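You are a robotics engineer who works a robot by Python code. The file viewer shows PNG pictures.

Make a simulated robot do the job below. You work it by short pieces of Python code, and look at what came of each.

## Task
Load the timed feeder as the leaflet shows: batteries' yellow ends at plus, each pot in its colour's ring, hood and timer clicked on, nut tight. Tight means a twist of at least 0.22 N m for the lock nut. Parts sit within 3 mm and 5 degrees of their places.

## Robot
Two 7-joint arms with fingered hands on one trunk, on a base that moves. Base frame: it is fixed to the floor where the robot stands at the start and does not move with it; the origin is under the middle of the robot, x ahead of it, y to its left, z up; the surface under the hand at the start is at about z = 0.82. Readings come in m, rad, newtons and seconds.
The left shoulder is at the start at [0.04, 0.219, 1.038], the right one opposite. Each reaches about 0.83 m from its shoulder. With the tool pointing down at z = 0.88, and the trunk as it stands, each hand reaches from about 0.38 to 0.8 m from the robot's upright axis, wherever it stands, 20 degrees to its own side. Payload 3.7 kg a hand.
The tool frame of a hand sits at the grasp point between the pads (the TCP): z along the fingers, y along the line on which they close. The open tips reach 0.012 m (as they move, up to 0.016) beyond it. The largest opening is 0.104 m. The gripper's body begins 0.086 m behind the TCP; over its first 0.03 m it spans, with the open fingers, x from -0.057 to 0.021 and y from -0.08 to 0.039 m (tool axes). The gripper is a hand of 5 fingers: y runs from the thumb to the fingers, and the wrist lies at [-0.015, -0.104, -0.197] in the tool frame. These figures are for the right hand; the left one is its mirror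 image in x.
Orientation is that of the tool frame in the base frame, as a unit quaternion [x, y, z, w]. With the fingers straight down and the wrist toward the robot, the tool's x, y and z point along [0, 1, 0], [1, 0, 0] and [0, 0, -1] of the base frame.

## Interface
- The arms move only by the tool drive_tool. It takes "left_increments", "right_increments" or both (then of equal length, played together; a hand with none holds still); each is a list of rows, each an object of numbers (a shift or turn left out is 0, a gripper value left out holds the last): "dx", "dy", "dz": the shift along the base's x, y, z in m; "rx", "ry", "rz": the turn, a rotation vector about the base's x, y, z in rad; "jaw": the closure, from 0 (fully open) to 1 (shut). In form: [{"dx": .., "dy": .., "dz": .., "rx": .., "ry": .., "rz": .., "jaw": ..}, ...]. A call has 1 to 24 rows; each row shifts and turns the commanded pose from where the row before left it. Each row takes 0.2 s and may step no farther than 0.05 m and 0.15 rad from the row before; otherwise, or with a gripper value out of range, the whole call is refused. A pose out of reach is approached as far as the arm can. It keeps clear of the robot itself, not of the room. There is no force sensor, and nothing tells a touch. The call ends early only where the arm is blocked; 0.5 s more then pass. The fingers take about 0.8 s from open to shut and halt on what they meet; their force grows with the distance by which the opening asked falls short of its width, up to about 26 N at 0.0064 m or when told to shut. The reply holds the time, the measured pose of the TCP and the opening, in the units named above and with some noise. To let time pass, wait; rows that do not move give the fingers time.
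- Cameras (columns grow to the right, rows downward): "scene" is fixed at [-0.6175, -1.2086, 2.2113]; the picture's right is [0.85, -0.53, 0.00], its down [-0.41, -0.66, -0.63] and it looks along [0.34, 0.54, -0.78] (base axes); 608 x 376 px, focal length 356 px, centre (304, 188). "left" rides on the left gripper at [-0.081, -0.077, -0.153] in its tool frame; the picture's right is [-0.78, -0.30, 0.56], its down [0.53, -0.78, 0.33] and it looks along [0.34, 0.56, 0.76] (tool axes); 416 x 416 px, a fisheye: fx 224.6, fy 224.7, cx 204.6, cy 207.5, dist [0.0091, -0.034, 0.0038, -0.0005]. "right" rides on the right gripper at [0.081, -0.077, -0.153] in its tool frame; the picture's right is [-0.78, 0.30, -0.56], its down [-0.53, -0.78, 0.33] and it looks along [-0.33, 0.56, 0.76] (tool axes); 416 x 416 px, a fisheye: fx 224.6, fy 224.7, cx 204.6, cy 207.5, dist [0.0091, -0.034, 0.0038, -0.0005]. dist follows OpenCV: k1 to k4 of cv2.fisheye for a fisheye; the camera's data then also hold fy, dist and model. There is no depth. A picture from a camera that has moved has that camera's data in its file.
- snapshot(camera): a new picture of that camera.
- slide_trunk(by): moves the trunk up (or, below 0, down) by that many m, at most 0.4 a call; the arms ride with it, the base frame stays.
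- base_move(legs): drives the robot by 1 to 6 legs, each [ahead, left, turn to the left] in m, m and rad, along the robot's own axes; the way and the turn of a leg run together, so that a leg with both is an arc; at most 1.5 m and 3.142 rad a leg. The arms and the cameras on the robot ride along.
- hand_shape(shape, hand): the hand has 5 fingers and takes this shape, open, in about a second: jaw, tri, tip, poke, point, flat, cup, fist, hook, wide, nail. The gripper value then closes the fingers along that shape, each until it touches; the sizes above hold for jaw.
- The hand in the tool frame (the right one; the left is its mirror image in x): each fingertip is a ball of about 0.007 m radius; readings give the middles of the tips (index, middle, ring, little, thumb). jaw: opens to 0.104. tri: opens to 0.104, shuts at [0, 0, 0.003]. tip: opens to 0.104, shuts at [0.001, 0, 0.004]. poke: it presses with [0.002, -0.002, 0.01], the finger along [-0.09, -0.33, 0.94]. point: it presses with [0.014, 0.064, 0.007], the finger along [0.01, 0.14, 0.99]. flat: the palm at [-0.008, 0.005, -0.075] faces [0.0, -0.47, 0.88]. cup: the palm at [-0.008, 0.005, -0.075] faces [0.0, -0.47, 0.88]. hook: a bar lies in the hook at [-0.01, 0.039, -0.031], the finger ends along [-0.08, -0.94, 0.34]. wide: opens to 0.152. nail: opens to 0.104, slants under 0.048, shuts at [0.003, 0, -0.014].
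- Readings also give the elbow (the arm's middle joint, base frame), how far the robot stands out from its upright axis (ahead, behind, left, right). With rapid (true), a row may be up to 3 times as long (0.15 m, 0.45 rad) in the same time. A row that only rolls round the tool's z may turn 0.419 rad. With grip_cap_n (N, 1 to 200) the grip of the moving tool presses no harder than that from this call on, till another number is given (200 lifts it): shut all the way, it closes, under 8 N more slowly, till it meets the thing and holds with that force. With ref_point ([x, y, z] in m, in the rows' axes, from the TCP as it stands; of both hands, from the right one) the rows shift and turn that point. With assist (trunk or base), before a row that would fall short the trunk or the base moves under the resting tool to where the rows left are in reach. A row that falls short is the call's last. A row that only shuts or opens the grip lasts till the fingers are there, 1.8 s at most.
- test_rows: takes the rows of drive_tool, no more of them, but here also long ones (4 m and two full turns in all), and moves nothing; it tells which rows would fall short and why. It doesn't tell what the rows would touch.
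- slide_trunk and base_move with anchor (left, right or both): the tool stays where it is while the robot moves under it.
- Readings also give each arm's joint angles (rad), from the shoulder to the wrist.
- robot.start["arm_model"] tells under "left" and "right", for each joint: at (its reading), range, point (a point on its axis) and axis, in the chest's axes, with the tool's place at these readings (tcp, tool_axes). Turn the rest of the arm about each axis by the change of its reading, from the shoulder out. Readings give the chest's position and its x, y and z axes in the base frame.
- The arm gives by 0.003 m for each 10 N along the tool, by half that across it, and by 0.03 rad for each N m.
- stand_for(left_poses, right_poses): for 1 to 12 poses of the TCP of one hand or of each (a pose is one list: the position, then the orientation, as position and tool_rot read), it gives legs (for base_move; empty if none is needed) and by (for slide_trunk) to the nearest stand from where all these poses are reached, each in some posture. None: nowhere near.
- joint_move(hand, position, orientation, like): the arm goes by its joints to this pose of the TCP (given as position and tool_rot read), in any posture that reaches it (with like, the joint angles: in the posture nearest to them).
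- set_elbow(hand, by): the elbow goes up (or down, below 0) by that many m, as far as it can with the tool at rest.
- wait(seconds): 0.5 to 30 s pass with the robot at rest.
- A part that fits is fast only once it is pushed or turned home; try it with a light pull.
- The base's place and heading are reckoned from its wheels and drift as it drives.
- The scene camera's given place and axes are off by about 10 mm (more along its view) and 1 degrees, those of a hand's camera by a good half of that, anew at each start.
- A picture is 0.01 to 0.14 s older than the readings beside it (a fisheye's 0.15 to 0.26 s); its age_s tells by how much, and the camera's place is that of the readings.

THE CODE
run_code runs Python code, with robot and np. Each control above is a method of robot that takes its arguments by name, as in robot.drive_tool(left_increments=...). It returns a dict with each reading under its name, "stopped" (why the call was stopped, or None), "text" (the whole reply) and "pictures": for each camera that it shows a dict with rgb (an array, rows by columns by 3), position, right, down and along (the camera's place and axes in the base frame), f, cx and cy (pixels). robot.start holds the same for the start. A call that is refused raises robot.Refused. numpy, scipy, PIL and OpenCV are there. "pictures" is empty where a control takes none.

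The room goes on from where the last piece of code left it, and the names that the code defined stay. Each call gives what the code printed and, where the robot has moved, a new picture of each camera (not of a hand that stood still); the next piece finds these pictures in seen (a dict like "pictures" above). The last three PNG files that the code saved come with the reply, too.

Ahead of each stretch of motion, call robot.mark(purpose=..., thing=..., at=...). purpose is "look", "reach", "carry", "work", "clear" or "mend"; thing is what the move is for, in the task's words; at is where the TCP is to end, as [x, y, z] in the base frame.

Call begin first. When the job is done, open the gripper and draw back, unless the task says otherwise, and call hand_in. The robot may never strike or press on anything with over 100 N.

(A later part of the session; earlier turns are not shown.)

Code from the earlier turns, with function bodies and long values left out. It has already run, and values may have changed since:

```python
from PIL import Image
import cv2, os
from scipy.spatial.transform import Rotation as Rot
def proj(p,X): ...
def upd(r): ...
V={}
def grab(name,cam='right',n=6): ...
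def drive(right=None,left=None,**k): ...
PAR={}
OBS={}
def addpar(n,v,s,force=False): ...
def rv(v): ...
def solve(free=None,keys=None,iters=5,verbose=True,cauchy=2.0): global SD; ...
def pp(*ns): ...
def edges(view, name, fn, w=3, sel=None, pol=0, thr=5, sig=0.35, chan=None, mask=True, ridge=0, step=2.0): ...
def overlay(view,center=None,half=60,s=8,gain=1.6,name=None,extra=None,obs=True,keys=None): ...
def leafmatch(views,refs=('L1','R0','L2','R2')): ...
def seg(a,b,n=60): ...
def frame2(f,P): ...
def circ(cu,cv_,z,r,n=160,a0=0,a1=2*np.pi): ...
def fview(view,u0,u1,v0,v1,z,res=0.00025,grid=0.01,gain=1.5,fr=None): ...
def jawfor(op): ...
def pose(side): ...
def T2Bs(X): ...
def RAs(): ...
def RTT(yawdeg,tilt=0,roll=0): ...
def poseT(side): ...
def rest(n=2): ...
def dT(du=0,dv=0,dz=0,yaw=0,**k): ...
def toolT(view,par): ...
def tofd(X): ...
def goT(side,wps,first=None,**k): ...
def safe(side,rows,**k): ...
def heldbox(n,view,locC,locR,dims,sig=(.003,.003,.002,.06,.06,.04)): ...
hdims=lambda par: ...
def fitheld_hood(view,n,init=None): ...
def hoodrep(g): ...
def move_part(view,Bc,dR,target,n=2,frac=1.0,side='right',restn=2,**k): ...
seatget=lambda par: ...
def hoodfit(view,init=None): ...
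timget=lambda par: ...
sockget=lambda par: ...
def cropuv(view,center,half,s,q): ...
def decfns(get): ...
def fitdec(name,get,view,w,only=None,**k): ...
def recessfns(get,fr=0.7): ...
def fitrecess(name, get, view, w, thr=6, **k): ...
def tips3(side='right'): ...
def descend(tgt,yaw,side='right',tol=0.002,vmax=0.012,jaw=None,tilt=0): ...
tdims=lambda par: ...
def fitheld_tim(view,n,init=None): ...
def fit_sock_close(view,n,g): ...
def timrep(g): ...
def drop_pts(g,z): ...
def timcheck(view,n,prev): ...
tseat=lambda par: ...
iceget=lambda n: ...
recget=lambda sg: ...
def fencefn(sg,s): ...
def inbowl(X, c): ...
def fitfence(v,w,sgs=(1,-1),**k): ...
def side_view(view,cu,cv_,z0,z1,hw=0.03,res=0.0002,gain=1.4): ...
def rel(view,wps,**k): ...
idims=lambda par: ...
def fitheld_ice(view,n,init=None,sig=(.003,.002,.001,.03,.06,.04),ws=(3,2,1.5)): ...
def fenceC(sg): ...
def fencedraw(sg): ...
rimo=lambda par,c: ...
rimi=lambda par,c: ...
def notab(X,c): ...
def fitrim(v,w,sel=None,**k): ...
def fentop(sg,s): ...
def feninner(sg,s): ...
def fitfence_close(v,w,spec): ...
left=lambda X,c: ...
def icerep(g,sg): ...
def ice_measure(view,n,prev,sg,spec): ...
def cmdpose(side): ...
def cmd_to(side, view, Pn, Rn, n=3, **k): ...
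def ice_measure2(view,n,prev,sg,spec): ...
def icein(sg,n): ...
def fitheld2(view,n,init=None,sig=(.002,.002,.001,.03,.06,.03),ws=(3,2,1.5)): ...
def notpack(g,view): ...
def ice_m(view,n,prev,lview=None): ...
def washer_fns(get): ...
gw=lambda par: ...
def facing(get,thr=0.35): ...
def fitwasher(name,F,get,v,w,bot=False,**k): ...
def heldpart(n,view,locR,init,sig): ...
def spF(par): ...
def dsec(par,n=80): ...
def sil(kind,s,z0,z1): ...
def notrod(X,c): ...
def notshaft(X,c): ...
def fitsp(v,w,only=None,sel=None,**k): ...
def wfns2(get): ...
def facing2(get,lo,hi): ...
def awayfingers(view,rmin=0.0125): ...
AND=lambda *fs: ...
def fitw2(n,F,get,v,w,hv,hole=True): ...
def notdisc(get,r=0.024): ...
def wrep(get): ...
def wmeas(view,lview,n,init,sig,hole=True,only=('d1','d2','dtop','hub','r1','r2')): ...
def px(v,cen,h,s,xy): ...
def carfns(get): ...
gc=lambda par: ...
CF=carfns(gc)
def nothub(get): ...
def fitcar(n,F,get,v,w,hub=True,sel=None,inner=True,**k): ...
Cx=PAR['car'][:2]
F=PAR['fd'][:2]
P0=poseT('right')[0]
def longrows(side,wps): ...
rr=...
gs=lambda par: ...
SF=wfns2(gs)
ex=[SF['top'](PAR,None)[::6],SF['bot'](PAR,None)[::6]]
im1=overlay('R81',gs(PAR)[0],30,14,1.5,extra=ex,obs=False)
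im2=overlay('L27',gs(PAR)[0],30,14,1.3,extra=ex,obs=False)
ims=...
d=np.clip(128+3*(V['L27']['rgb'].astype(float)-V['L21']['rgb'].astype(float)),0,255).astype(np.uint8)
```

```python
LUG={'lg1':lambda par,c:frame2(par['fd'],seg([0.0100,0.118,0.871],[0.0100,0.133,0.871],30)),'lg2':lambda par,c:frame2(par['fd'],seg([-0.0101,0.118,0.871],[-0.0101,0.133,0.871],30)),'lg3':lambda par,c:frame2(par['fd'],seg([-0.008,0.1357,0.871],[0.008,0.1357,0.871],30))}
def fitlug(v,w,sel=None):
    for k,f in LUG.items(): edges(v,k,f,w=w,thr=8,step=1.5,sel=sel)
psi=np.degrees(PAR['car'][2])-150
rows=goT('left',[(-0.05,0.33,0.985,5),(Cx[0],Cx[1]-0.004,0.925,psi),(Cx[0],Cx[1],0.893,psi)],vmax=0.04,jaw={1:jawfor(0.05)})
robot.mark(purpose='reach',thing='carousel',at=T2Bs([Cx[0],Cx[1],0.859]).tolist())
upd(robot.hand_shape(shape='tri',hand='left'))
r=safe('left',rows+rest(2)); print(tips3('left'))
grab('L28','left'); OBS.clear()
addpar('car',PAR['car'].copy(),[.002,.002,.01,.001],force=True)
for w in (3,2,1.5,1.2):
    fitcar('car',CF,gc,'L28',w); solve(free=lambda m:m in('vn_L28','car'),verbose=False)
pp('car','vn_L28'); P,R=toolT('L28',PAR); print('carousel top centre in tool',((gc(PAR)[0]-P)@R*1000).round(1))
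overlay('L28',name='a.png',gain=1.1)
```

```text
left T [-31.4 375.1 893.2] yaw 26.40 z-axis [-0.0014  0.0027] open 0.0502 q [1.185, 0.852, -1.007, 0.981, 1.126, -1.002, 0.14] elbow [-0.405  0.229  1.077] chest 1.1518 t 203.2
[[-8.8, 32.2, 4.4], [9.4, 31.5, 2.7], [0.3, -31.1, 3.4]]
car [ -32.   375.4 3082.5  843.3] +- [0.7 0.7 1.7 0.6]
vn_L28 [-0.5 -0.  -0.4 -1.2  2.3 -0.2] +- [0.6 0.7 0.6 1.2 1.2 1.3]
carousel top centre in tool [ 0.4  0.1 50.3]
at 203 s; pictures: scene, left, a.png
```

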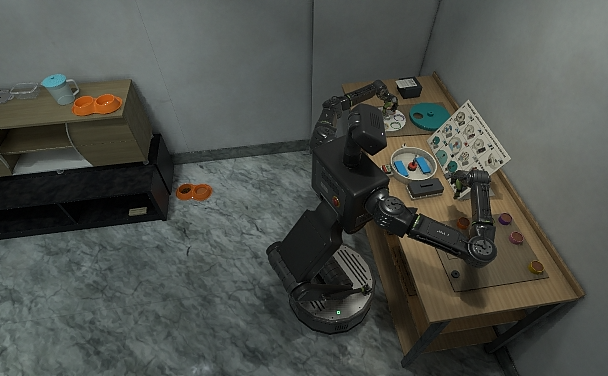

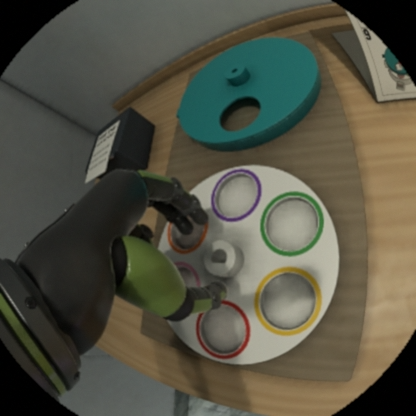

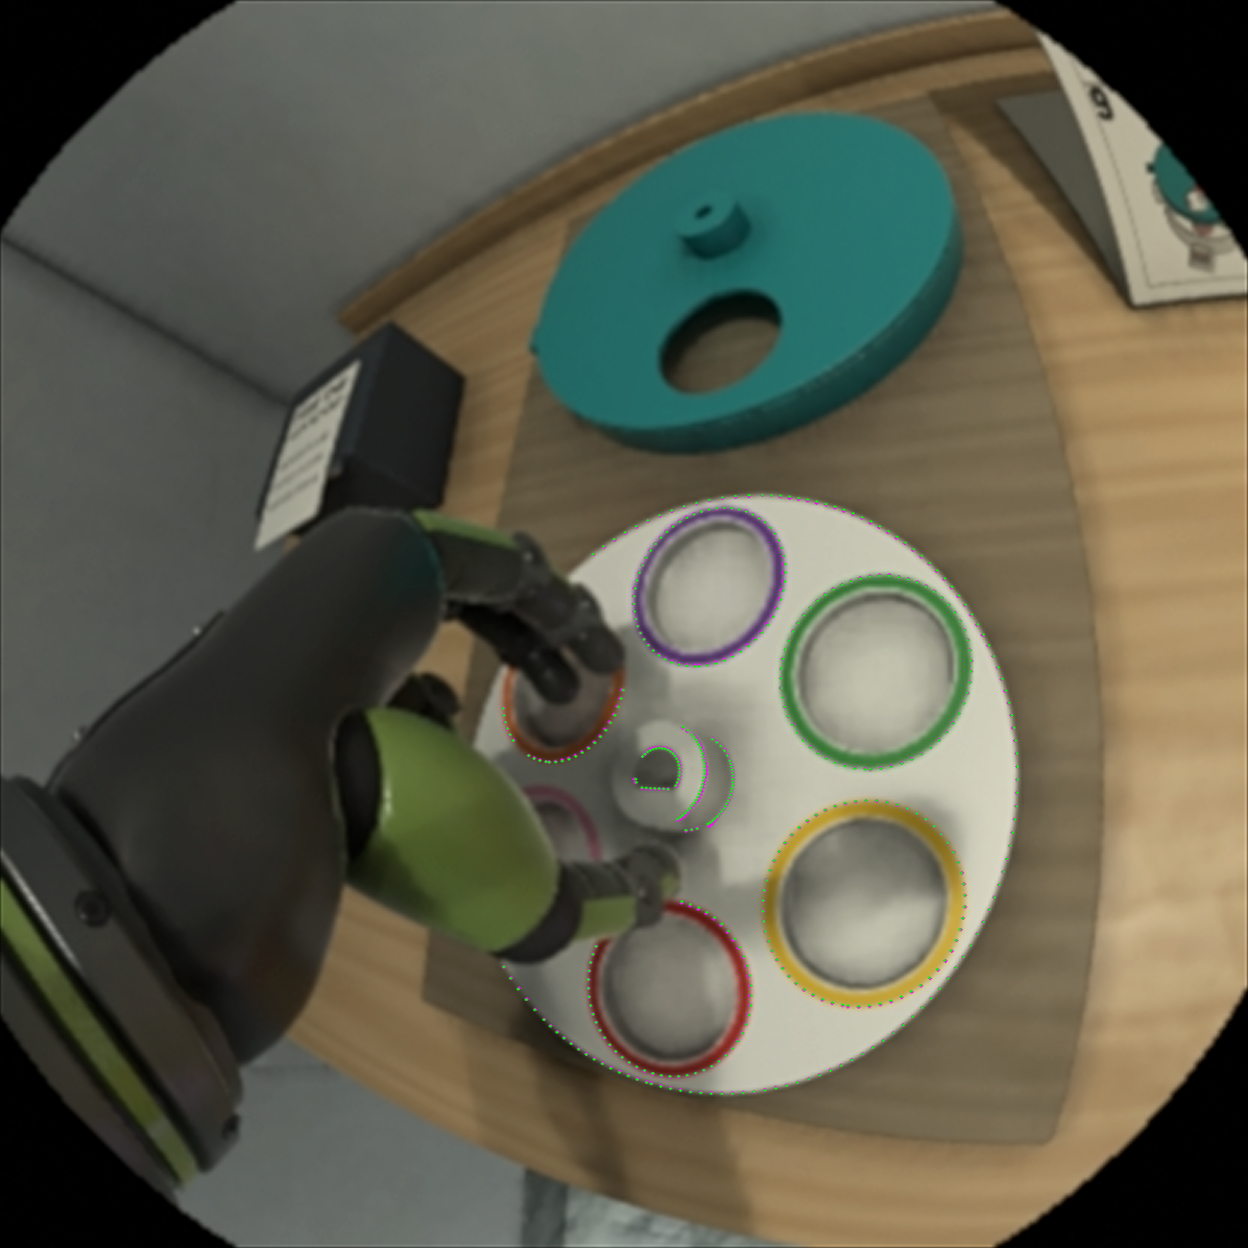

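```python
Pn=gc(PAR)[0]+np.array([0,0,0.0145])
rows=cmd_to('left','L28',Pn+np.array([0,0,0.014]),RTT(psi),2)+[dT(0,0,-0.009),dT(0,0,-0.005)]; rows[0]['jaw']=jawfor(0.044)
r=drive(left=rows+rest(2)); print(tips3('left'))
grab('L29','left'); OBS.clear()
for w in (3,2,1.5,1.2):
    fitcar('car',CF,gc,'L29',w); solve(free=lambda m:m in('vn_L29',),verbose=False)
pp('vn_L29'); P,R=toolT('L29',PAR); print('carousel top centre in tool',((gc(PAR)[0]-P)@R*1000).round(1),((cmdpose('left')[0]-poseT('left')[0])*1000).round(1))
overlay('L29',(215,250),70,8,1.3,name='a.png')
```

```text
left T [-30.4 375.6 856.6] yaw 26.36 z-axis [-0.0011  0.0037] open 0.0431 q [1.166, 0.838, -1.077, 0.939, 1.161, -0.913, 0.138] elbow [-0.401  0.223  1.07 ] chest 1.1472 t 204.5
[[-9.2, 29.5, 4.3], [8.9, 28.8, 3.8], [-0.4, -31.2, 2.8]]
vn_L29 [ 1.7 -0.2 -2.9 -0.4  3.2 -0.3] +- [0.2 0.2 0.1 0.8 1.  0.6]
carousel top centre in tool [ 3.3  0.7 14.2] [-1.3  0.5  0.5]
at 205 s; pictures: scene, left, a.png
```

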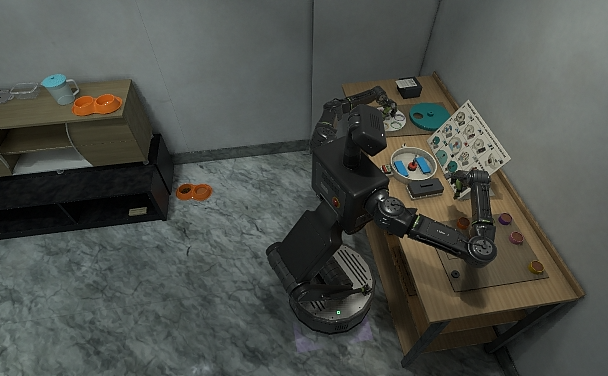

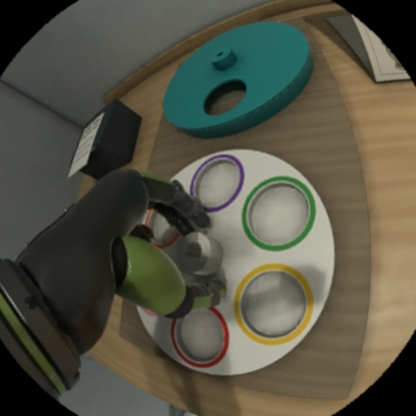

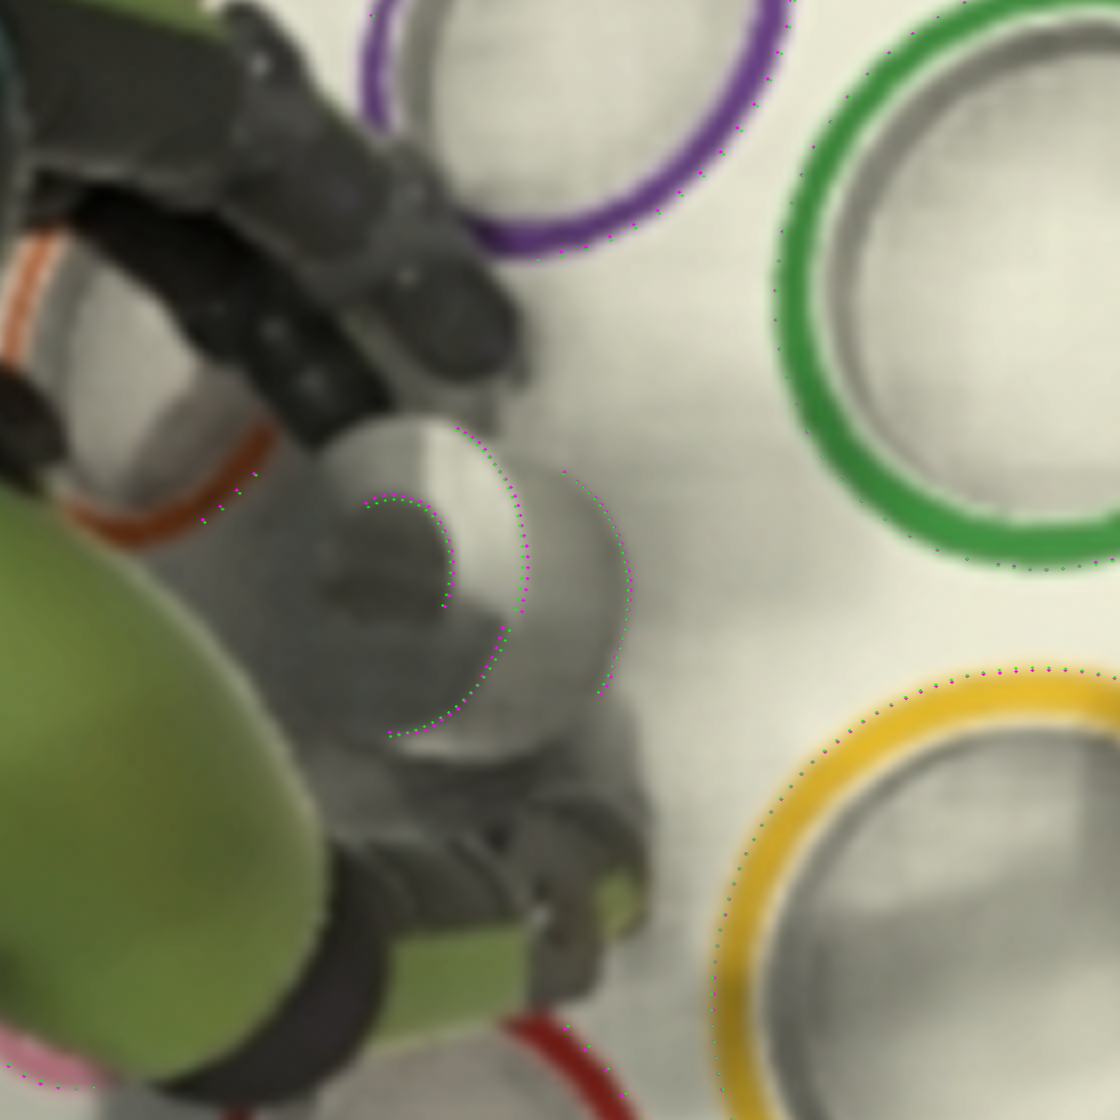

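```python
d=R@np.array([0.0027,0.0012,0])
r=drive(left=[dT(d[0],d[1],0),dT(),{'jaw':jawfor(0.020)}]+rest(1),grip_cap_n=15); print(tips3('left'))
robot.mark(purpose='carry',thing='carousel',at=T2Bs([F[0],F[1],0.881]).tolist())
r=drive(left=[dT(0,0,0.005),dT(0,0,0.010),dT(0,0,0.012)]+rest(2)); print(tips3('left'))
grab('L30','left'); OBS.clear()
clocR=Rot.from_matrix(R.T@gc(PAR)[1]).as_matrix()
gh=heldpart('hc0','L30',clocR,[0.0,0.0,0.0145,0,0,0],[.003,.003,.003,.05,.05,.05]); HF=carfns(gh)
for w in (5,3,2,1.5,1.2):
    fitcar('hc0',HF,gh,'L30',w); solve(free=lambda m:m=='hc0',verbose=False)
pp('hc0'); overlay('L30',name='a.png',gain=1.1)
```

```text
left T [-29.2 378.1 856.8] yaw 26.40 z-axis [-0.0013  0.0038] open 0.0283 q [1.169, 0.829, -1.073, 0.915, 1.168, -0.909, 0.117] elbow [-0.397  0.222  1.069] chest 1.1472 t 206.3
[[-8.8, 20.7, 4.4], [8.9, 21.5, 2.6], [-0.2, -19.4, 3.8]]
left T [-30.5 379.7 886.2] yaw 26.43 z-axis [-0.0021  0.0052] open 0.0276 q [1.211, 0.85, -1.061, 0.951, 1.161, -0.974, 0.129] elbow [-0.403  0.226  1.079] chest 1.1471 t 207.3
[[-8.8, 20.7, 4.4], [8.9, 21.5, 2.6], [-0.2, -19.4, 3.8]]
hc0 [ 0.4 -0.3 14.5  3.7 15.3 16.4] +- [0.  0.  0.1 1.3 1.3 0.6]
at 207 s; pictures: scene, left, a.png
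```

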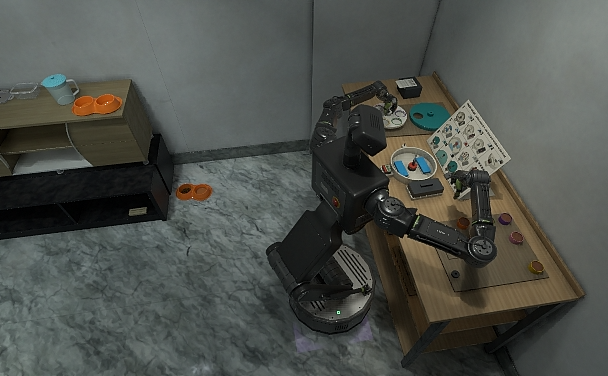

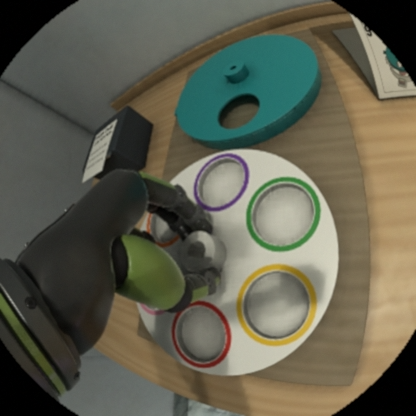

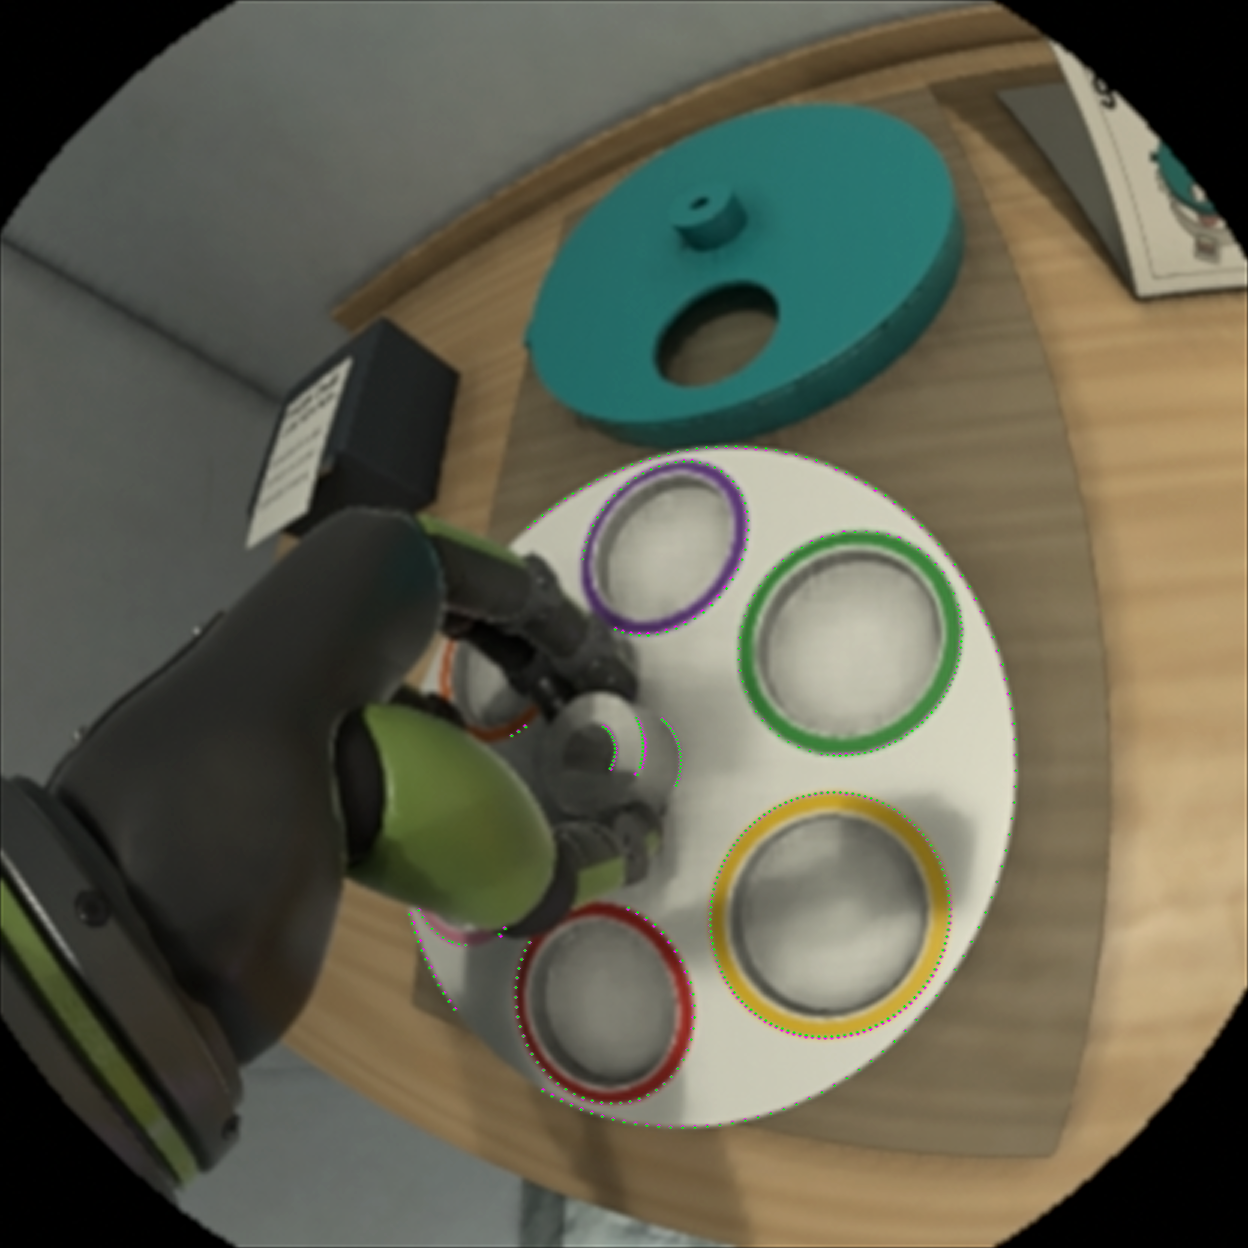

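```python
P,R=toolT('L30',PAR); C,Rc=gh(PAR); Rf=rv([0,0,PAR['fd'][2]+np.pi]); Rn=Rf@Rc.T@R
Pn=np.r_[F,0.9435]-Rn@PAR['hc0'][:3]; print(Pn)
W_=[(-0.03,0.35,0.925,psi+1),(-0.026,0.22,0.972,psi+3),(Pn[0],Pn[1]+0.03,0.972,Rn),(Pn[0],Pn[1],Pn[2],Rn)]
rows=goT('left',W_,vmax=0.036); print(len(rows))
r=safe('left',rows+rest(2)); print(tips3('left'))
grab('L31','left'); grab('R82')
im1=overlay('L31',obs=False,gain=1.1); Image.fromarray(im1).save('a.png')
overlay('R82',np.r_[F,0.90],80,7,1.3,name='b.png',obs=False)
```

```text
[-0.0177291  -0.00676317  0.95799166]
14
left T [-15.8  -5.4 953.6] yaw 33.06 z-axis [ 0.0067 -0.0075] open 0.0276 q [1.292, 0.492, -1.211, 1.869, 0.737, -1.742, 1.349] elbow [-0.302  0.166  1.073] chest 1.1449 t 211.4
[[-8.8, 20.7, 4.4], [8.9, 21.5, 2.6], [-0.2, -19.4, 3.8]]
at 211 s; pictures: scene, left, a.png, b.png
```

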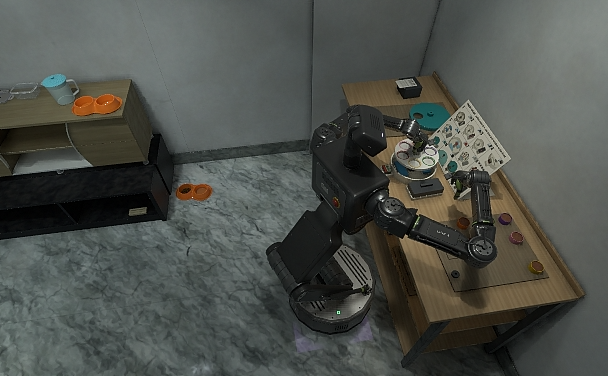

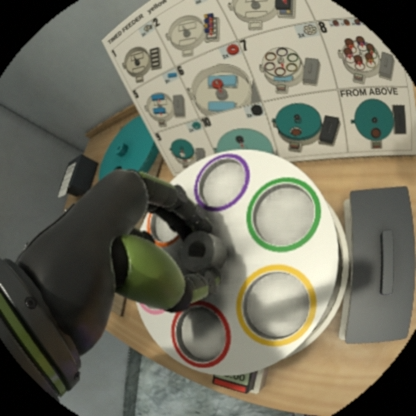

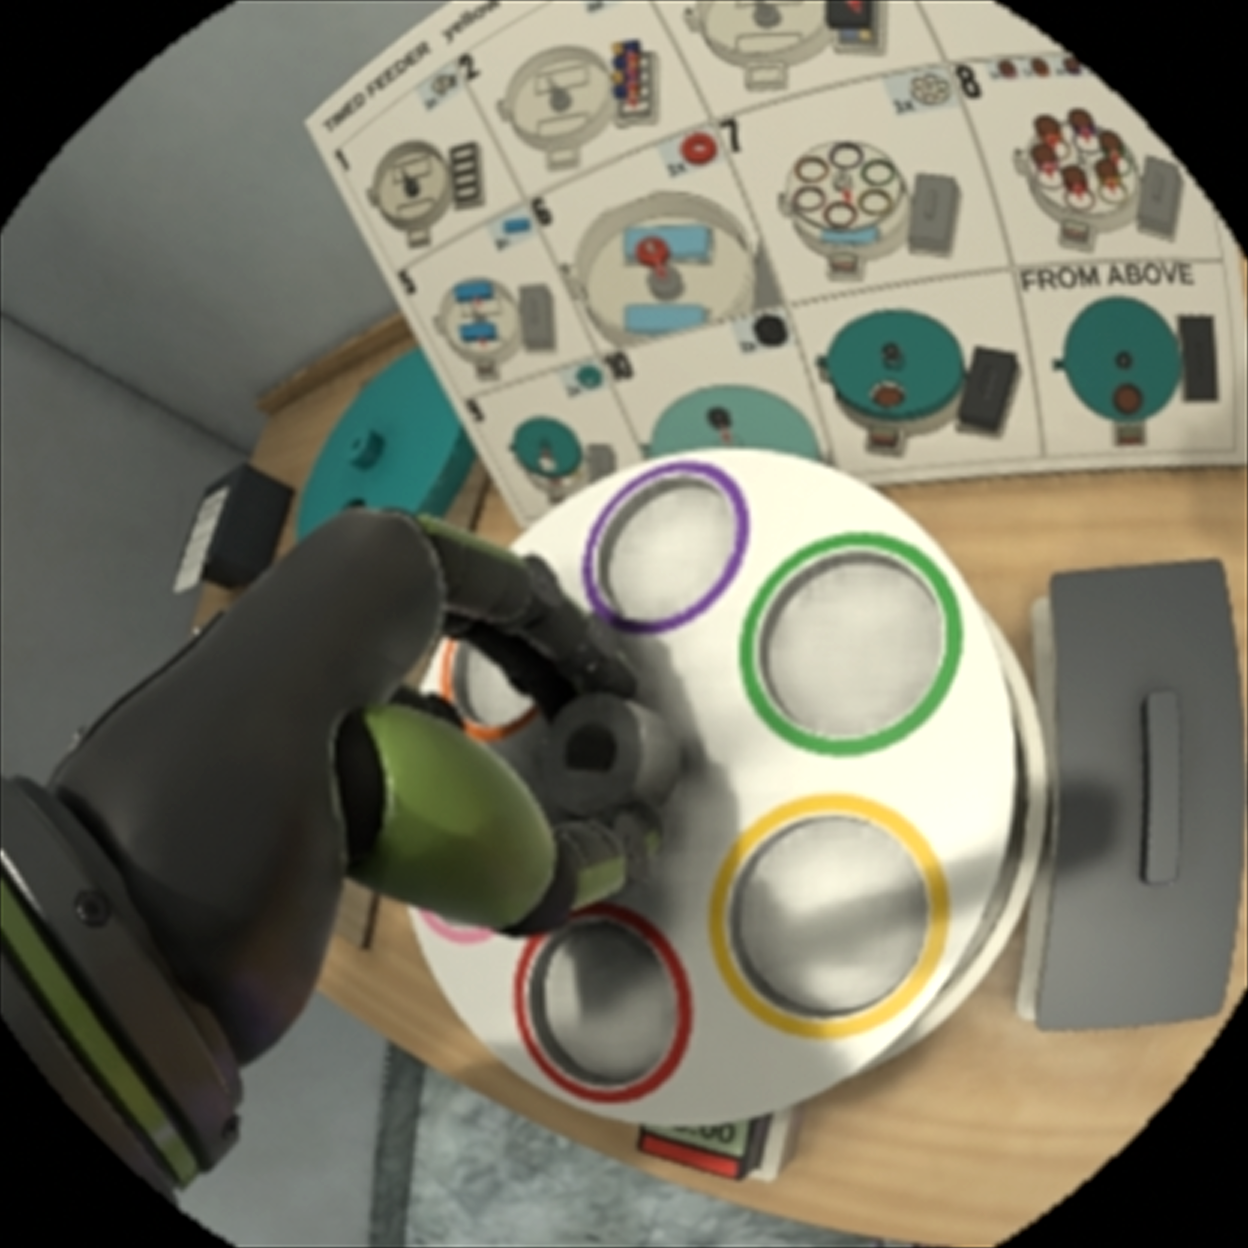

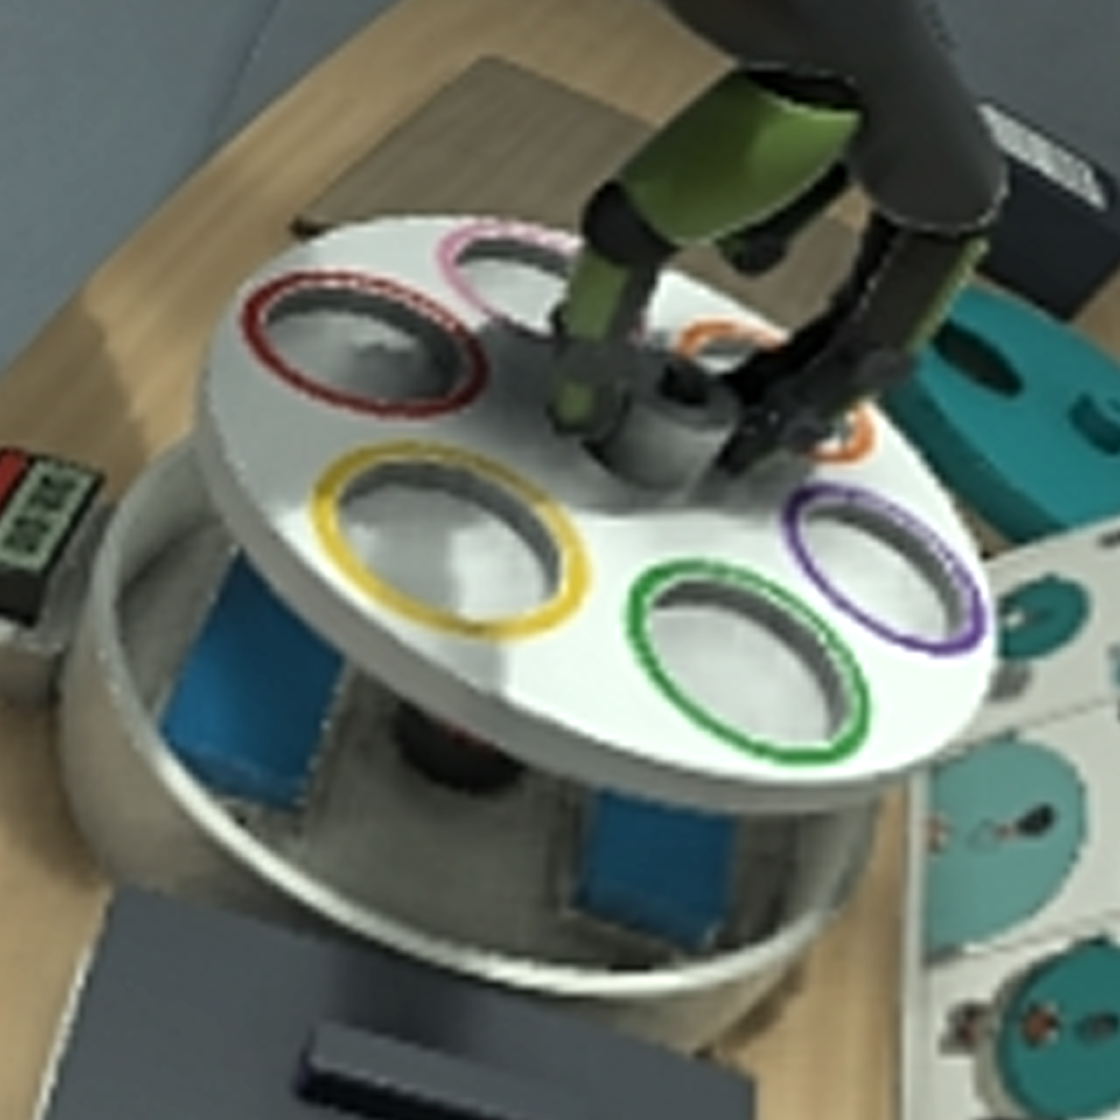

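```python
def notcyl(get,r,z0,z1):
    def sel(X,c):
        C,R=get(PAR); pts=np.concatenate([proj(c,C+circ(0,0,z,r,90)@R.T) for z in (z0,z1)]).astype(np.float32); pts=pts[pts[:,0]>-500]; hull=cv2.convexHull(pts)
        return np.array([cv2.pointPolygonTest(hull,(float(a),float(b)),True)<-2.5 for a,b in proj(c,X)])
    return sel
def notlefthand(lview):
    def sel(X,c):
        P,R=toolT(lview,PAR)
        box=np.array([[x,y,z] for x in(-.03,.06) for y in(-.062,.062) for z in(-.03,-.16)]+[[x,y,.016] for x in(-.02,.02) for y in(-.036,.036)])
        hull=cv2.convexHull(proj(c,P+box@R.T).astype(np.float32))
        return np.array([cv2.pointPolygonTest(hull,(float(a),float(b)),True)<-1 for a,b in proj(c,X)])
    return sel
def crep(get):
    C,R=get(PAR); Bc=C-R[:,2]*0.011; Rf=rv([0,0,PAR['fd'][2]+np.pi])
    dR=Rot.from_matrix(Rf@R.T).as_rotvec(); print('carousel bottom in feeder',(tofd(Bc)*1000).round(1).tolist(),'turn needed',np.degrees(dR).round(2)); return Bc,dR
def cmeas(lv,rvw,n,init,w0=3):
    OBS.clear(); gh=heldpart(n,lv,clocR,init,[.002,.002,.002,.03,.03,.03]); HF=carfns(gh)
    for w in (w0,2,1.5): fitcar(n,HF,gh,lv,w,hub=False); solve(free=lambda m:m==n,verbose=False)
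    nc=notcyl(gh,0.107,0,-0.011); nl=notlefthand(lv)
    for w in (3,2,1.5,1.2):
        fitcar(n,HF,gh,lv,w,hub=False); fitcar(n,HF,gh,rvw,w,hub=False,sel=nl)
        for v in (lv,rvw): fitrim(v,max(w,1.5),sel=nc); leafmatch([v])
        solve(free=lambda m:m in(n,'vn_'+lv,'vn_'+rvw),verbose=False)
    pp(n,'vn_'+lv,'vn_'+rvw); Bc,dR=crep(gh)
    im1=overlay(lv,(240,240),150,3,1.1); im2=overlay(rvw,np.r_[F,0.89],75,6,1.3); Image.fromarray(np.hstack([im1,im2])).save('a.png')
    return gh,Bc,dR
gh,Bc,dR=cmeas('L31','R82','hc1',PAR['hc0'])
print(((cmdpose('left')[0]-poseT('left')[0])*1000).round(1), {k:len(o['idx']) for k,o in OBS.items() if k[1].startswith('rim')}, sum(k[1].startswith('lp') and k[0]=='L31' for k in OBS),sum(k[1].startswith('lp') and k[0]=='R82' for k in OBS))
```

```text
hc1 [ 0.5 -0.2 14.5  6.1 16.1 22.1] +- [0.  0.  0.1 1.1 1.2 0.6]
vn_L31 [-0.1  0.5 -0.7 -3.6  0.6 -2.5] +- [0.2 0.2 0.1 0.7 0.9 0.5]
vn_R82 [-0.   1.3 -0.7 -0.3  1.3 -1.9] +- [0.4 0.3 0.3 0.9 0.9 0.7]
carousel bottom in feeder [0.1, 1.4, 928.3] turn needed [-0.03 -0.39  0.29]
[-2.9 -2.3  2.7] {('L31', 'rimo'): 46, ('L31', 'rimi'): 26, ('R82', 'rimo'): 43, ('R82', 'rimi'): 42} 14 13
at 211 s; pictures: scene, a.png
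```

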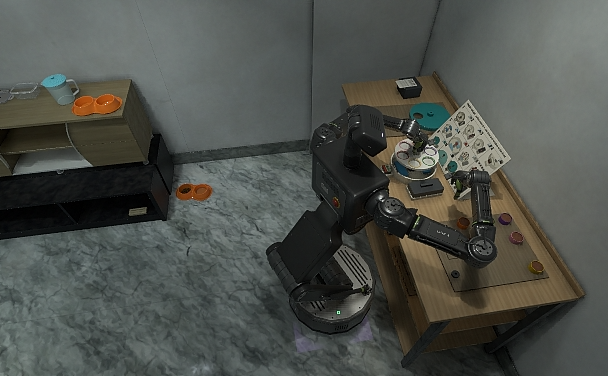

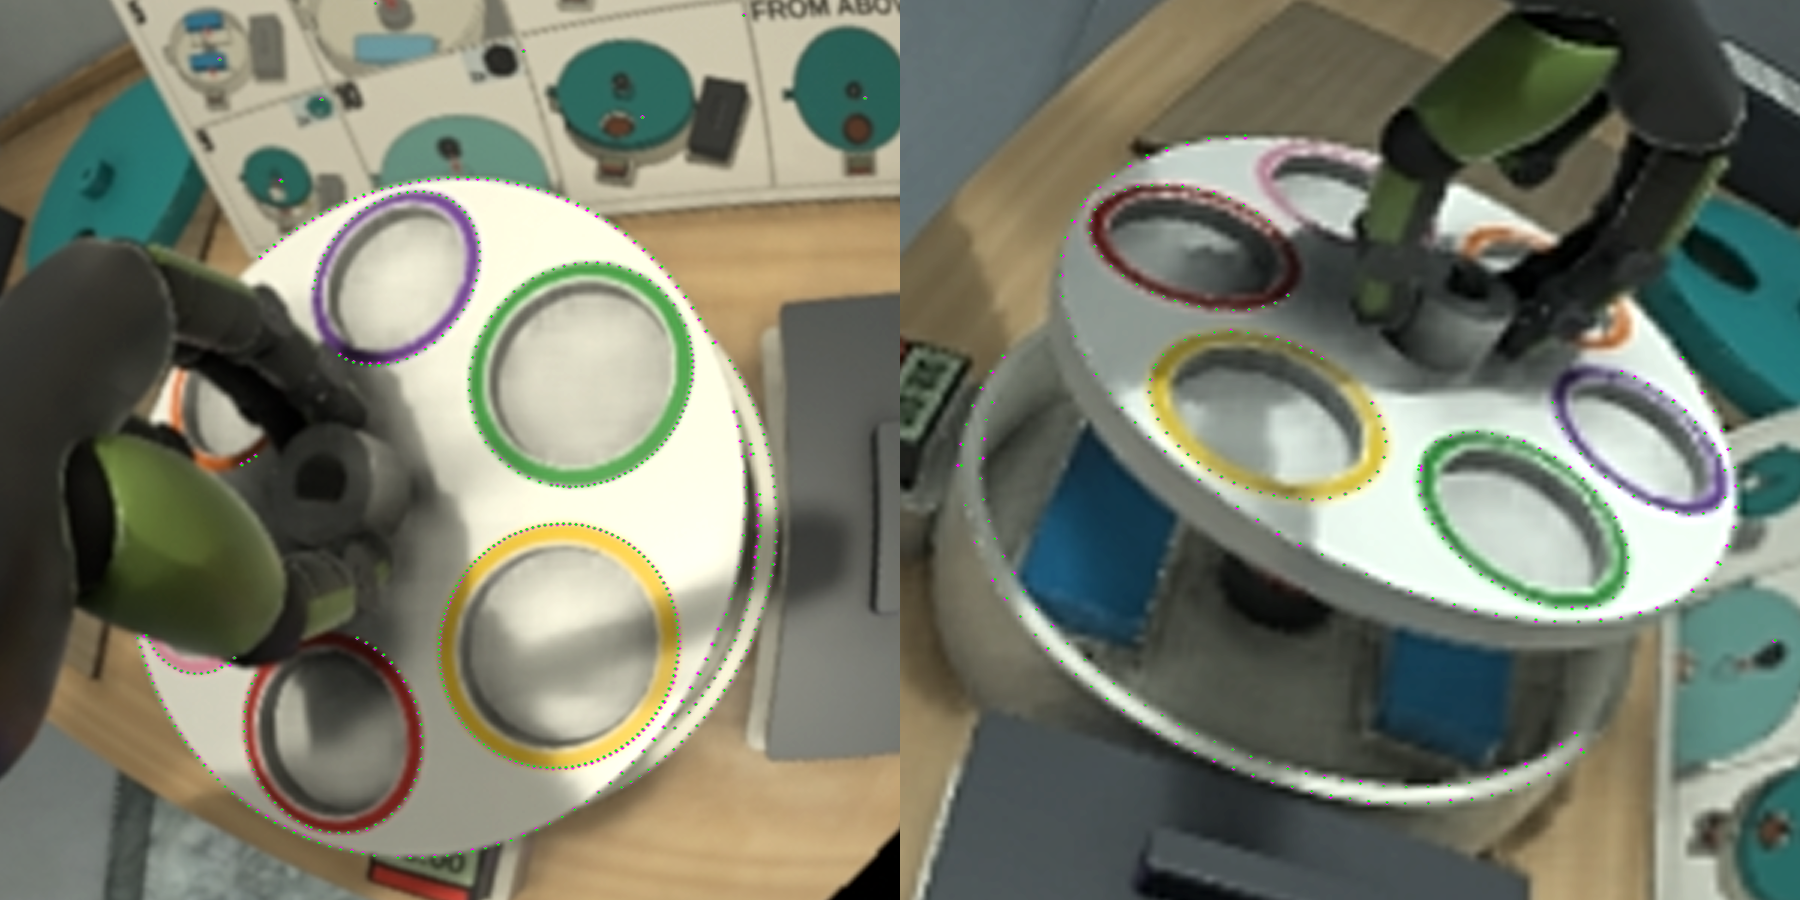

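```python
r=drive(left=[dT(0,0,-0.003),dT(0,0,-0.004),dT(0,0,-0.005)]+rest(1))
print(((cmdpose('left')[0]-poseT('left')[0])*1000).round(1),tips3('left'))
grab('L32','left'); grab('R83')
gh,Bc,dR=cmeas('L32','R83','hc2',PAR['hc1'])
```

```text
left T [-17.3  -6.6 943.1] yaw 33.10 z-axis [ 0.0045 -0.008 ] open 0.0276 q [1.272, 0.492, -1.222, 1.871, 0.717, -1.73, 1.358] elbow [-0.304  0.163  1.066] chest 1.1449 t 212.2
[-1.3 -1.   1.3] [[-8.8, 20.7, 4.4], [8.9, 21.5, 2.6], [-0.2, -19.4, 3.8]]
hc2 [ 0.5 -0.2 14.7  2.2 17.4 22.6] +- [0.  0.  0.1 1.2 1.3 0.6]
vn_L32 [-1.   0.4 -1.3  2.8 -4.3 -8.8] +- [0.2 0.3 0.1 0.8 0.9 0.6]
vn_R83 [ 0.3  0.9 -1.4 -1.1 -0.6 -0.6] +- [0.4 0.3 0.3 0.9 0.9 0.7]
carousel bottom in feeder [-0.5, 1.3, 919.3] turn needed [-0.41  0.14  0.1 ]
at 212 s; pictures: scene, left, a.png
```

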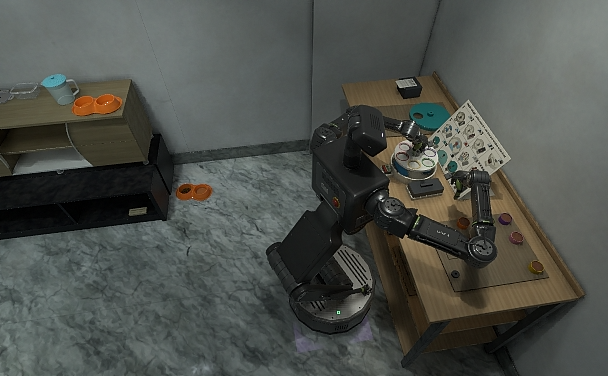

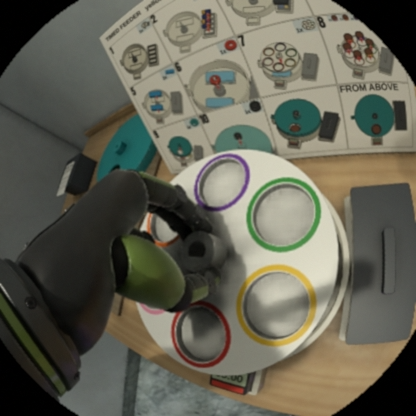

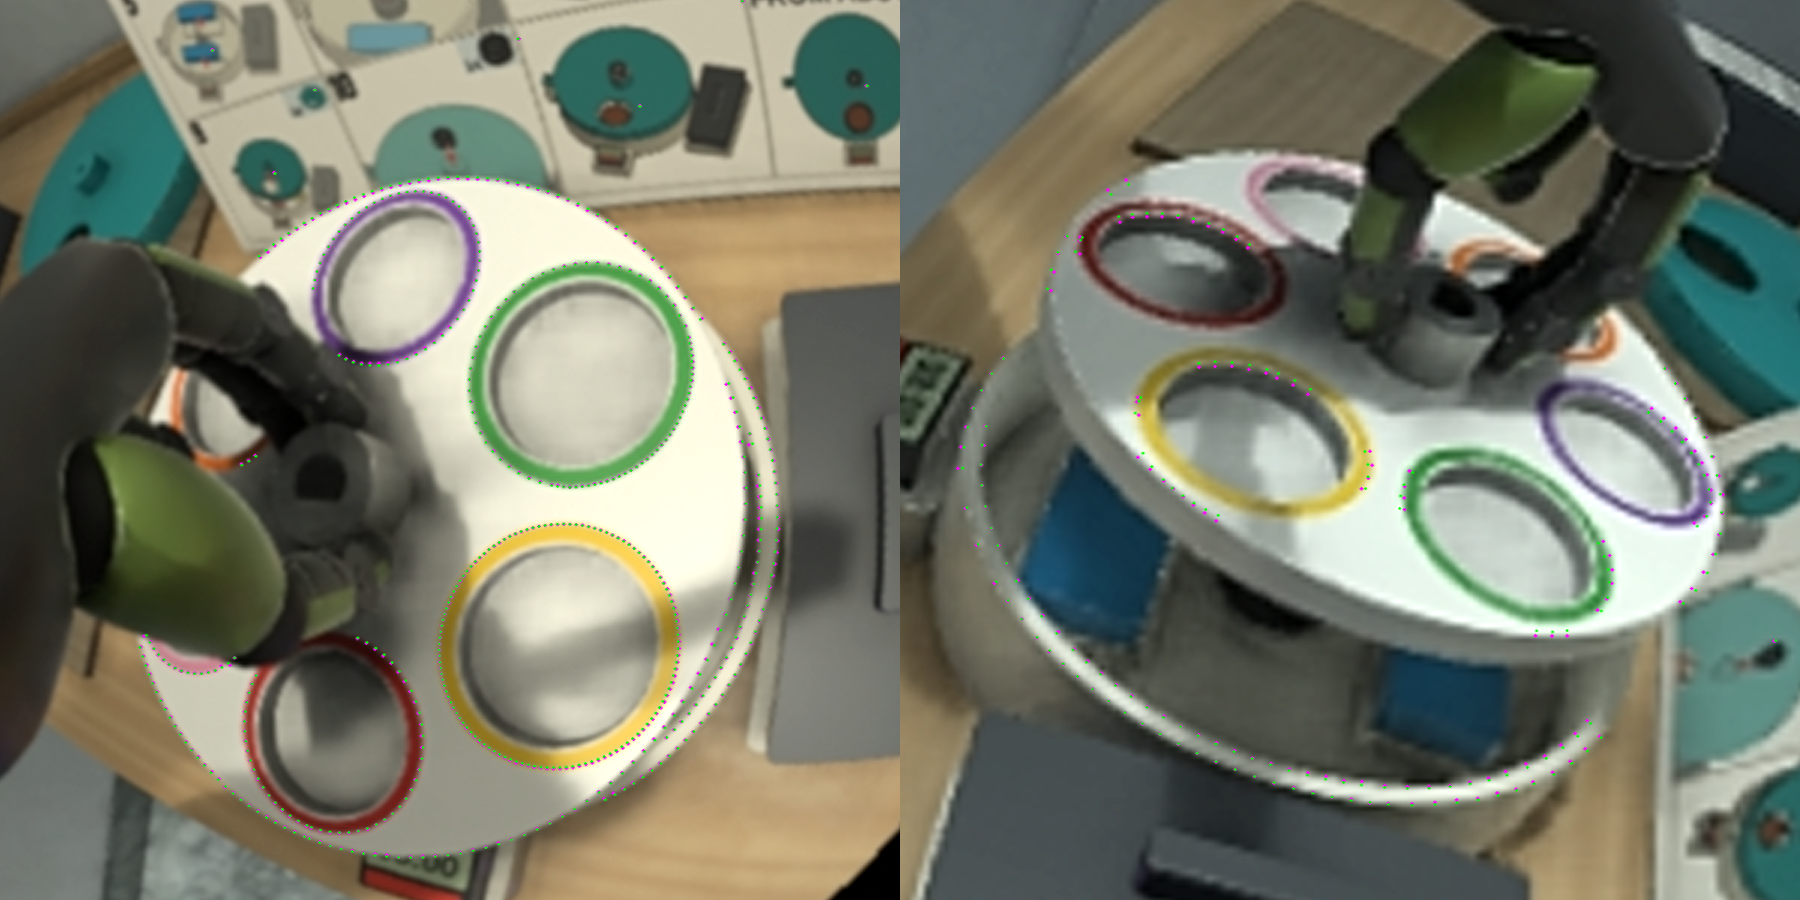

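```python
r=drive(left=[dT(0.0002,-0.0002,-0.007),dT(0.0003,-0.0002,-0.010),dT(0.0003,0,-0.009)]+rest(3))
print(((cmdpose('left')[0]-poseT('left')[0])*1000).round(1),tips3('left'))
grab('L33','left'); grab('R84')
gh,Bc,dR=cmeas('L33','R84','hc3',PAR['hc2'])
overlay('L33',(198,250),25,20,2.0,name='b.png',obs=False,extra=[circ(F[0],F[1],0.9253,0.004,30)])
```

```text
left T [-18.3  -9.5 915.9] yaw 33.18 z-axis [ 0.006 -0.008] open 0.0276 q [1.23, 0.497, -1.265, 1.869, 0.672, -1.682, 1.384] elbow [-0.315  0.164  1.058] chest 1.145 t 213.5
[0.5 1.4 2.5] [[-8.8, 20.7, 4.4], [8.9, 21.5, 2.6], [-0.2, -19.4, 3.8]]
hc3 [ 0.5 -0.2 14.6  6.8 13.5 23. ] +- [0.  0.  0.1 1.1 1.2 0.6]
vn_L33 [-1.1 -0.1 -0.  -2.1 -0.4 -2.1] +- [0.2 0.2 0.1 0.8 0.9 0.6]
vn_R84 [ 0.1  1.3 -0.3 -0.2  1.4 -2.2] +- [0.4 0.3 0.3 0.9 0.9 0.7]
carousel bottom in feeder [-1.7, -1.3, 890.9] turn needed [ 0.08 -0.33  0.27]
at 214 s; pictures: scene, left, a.png, b.png
```

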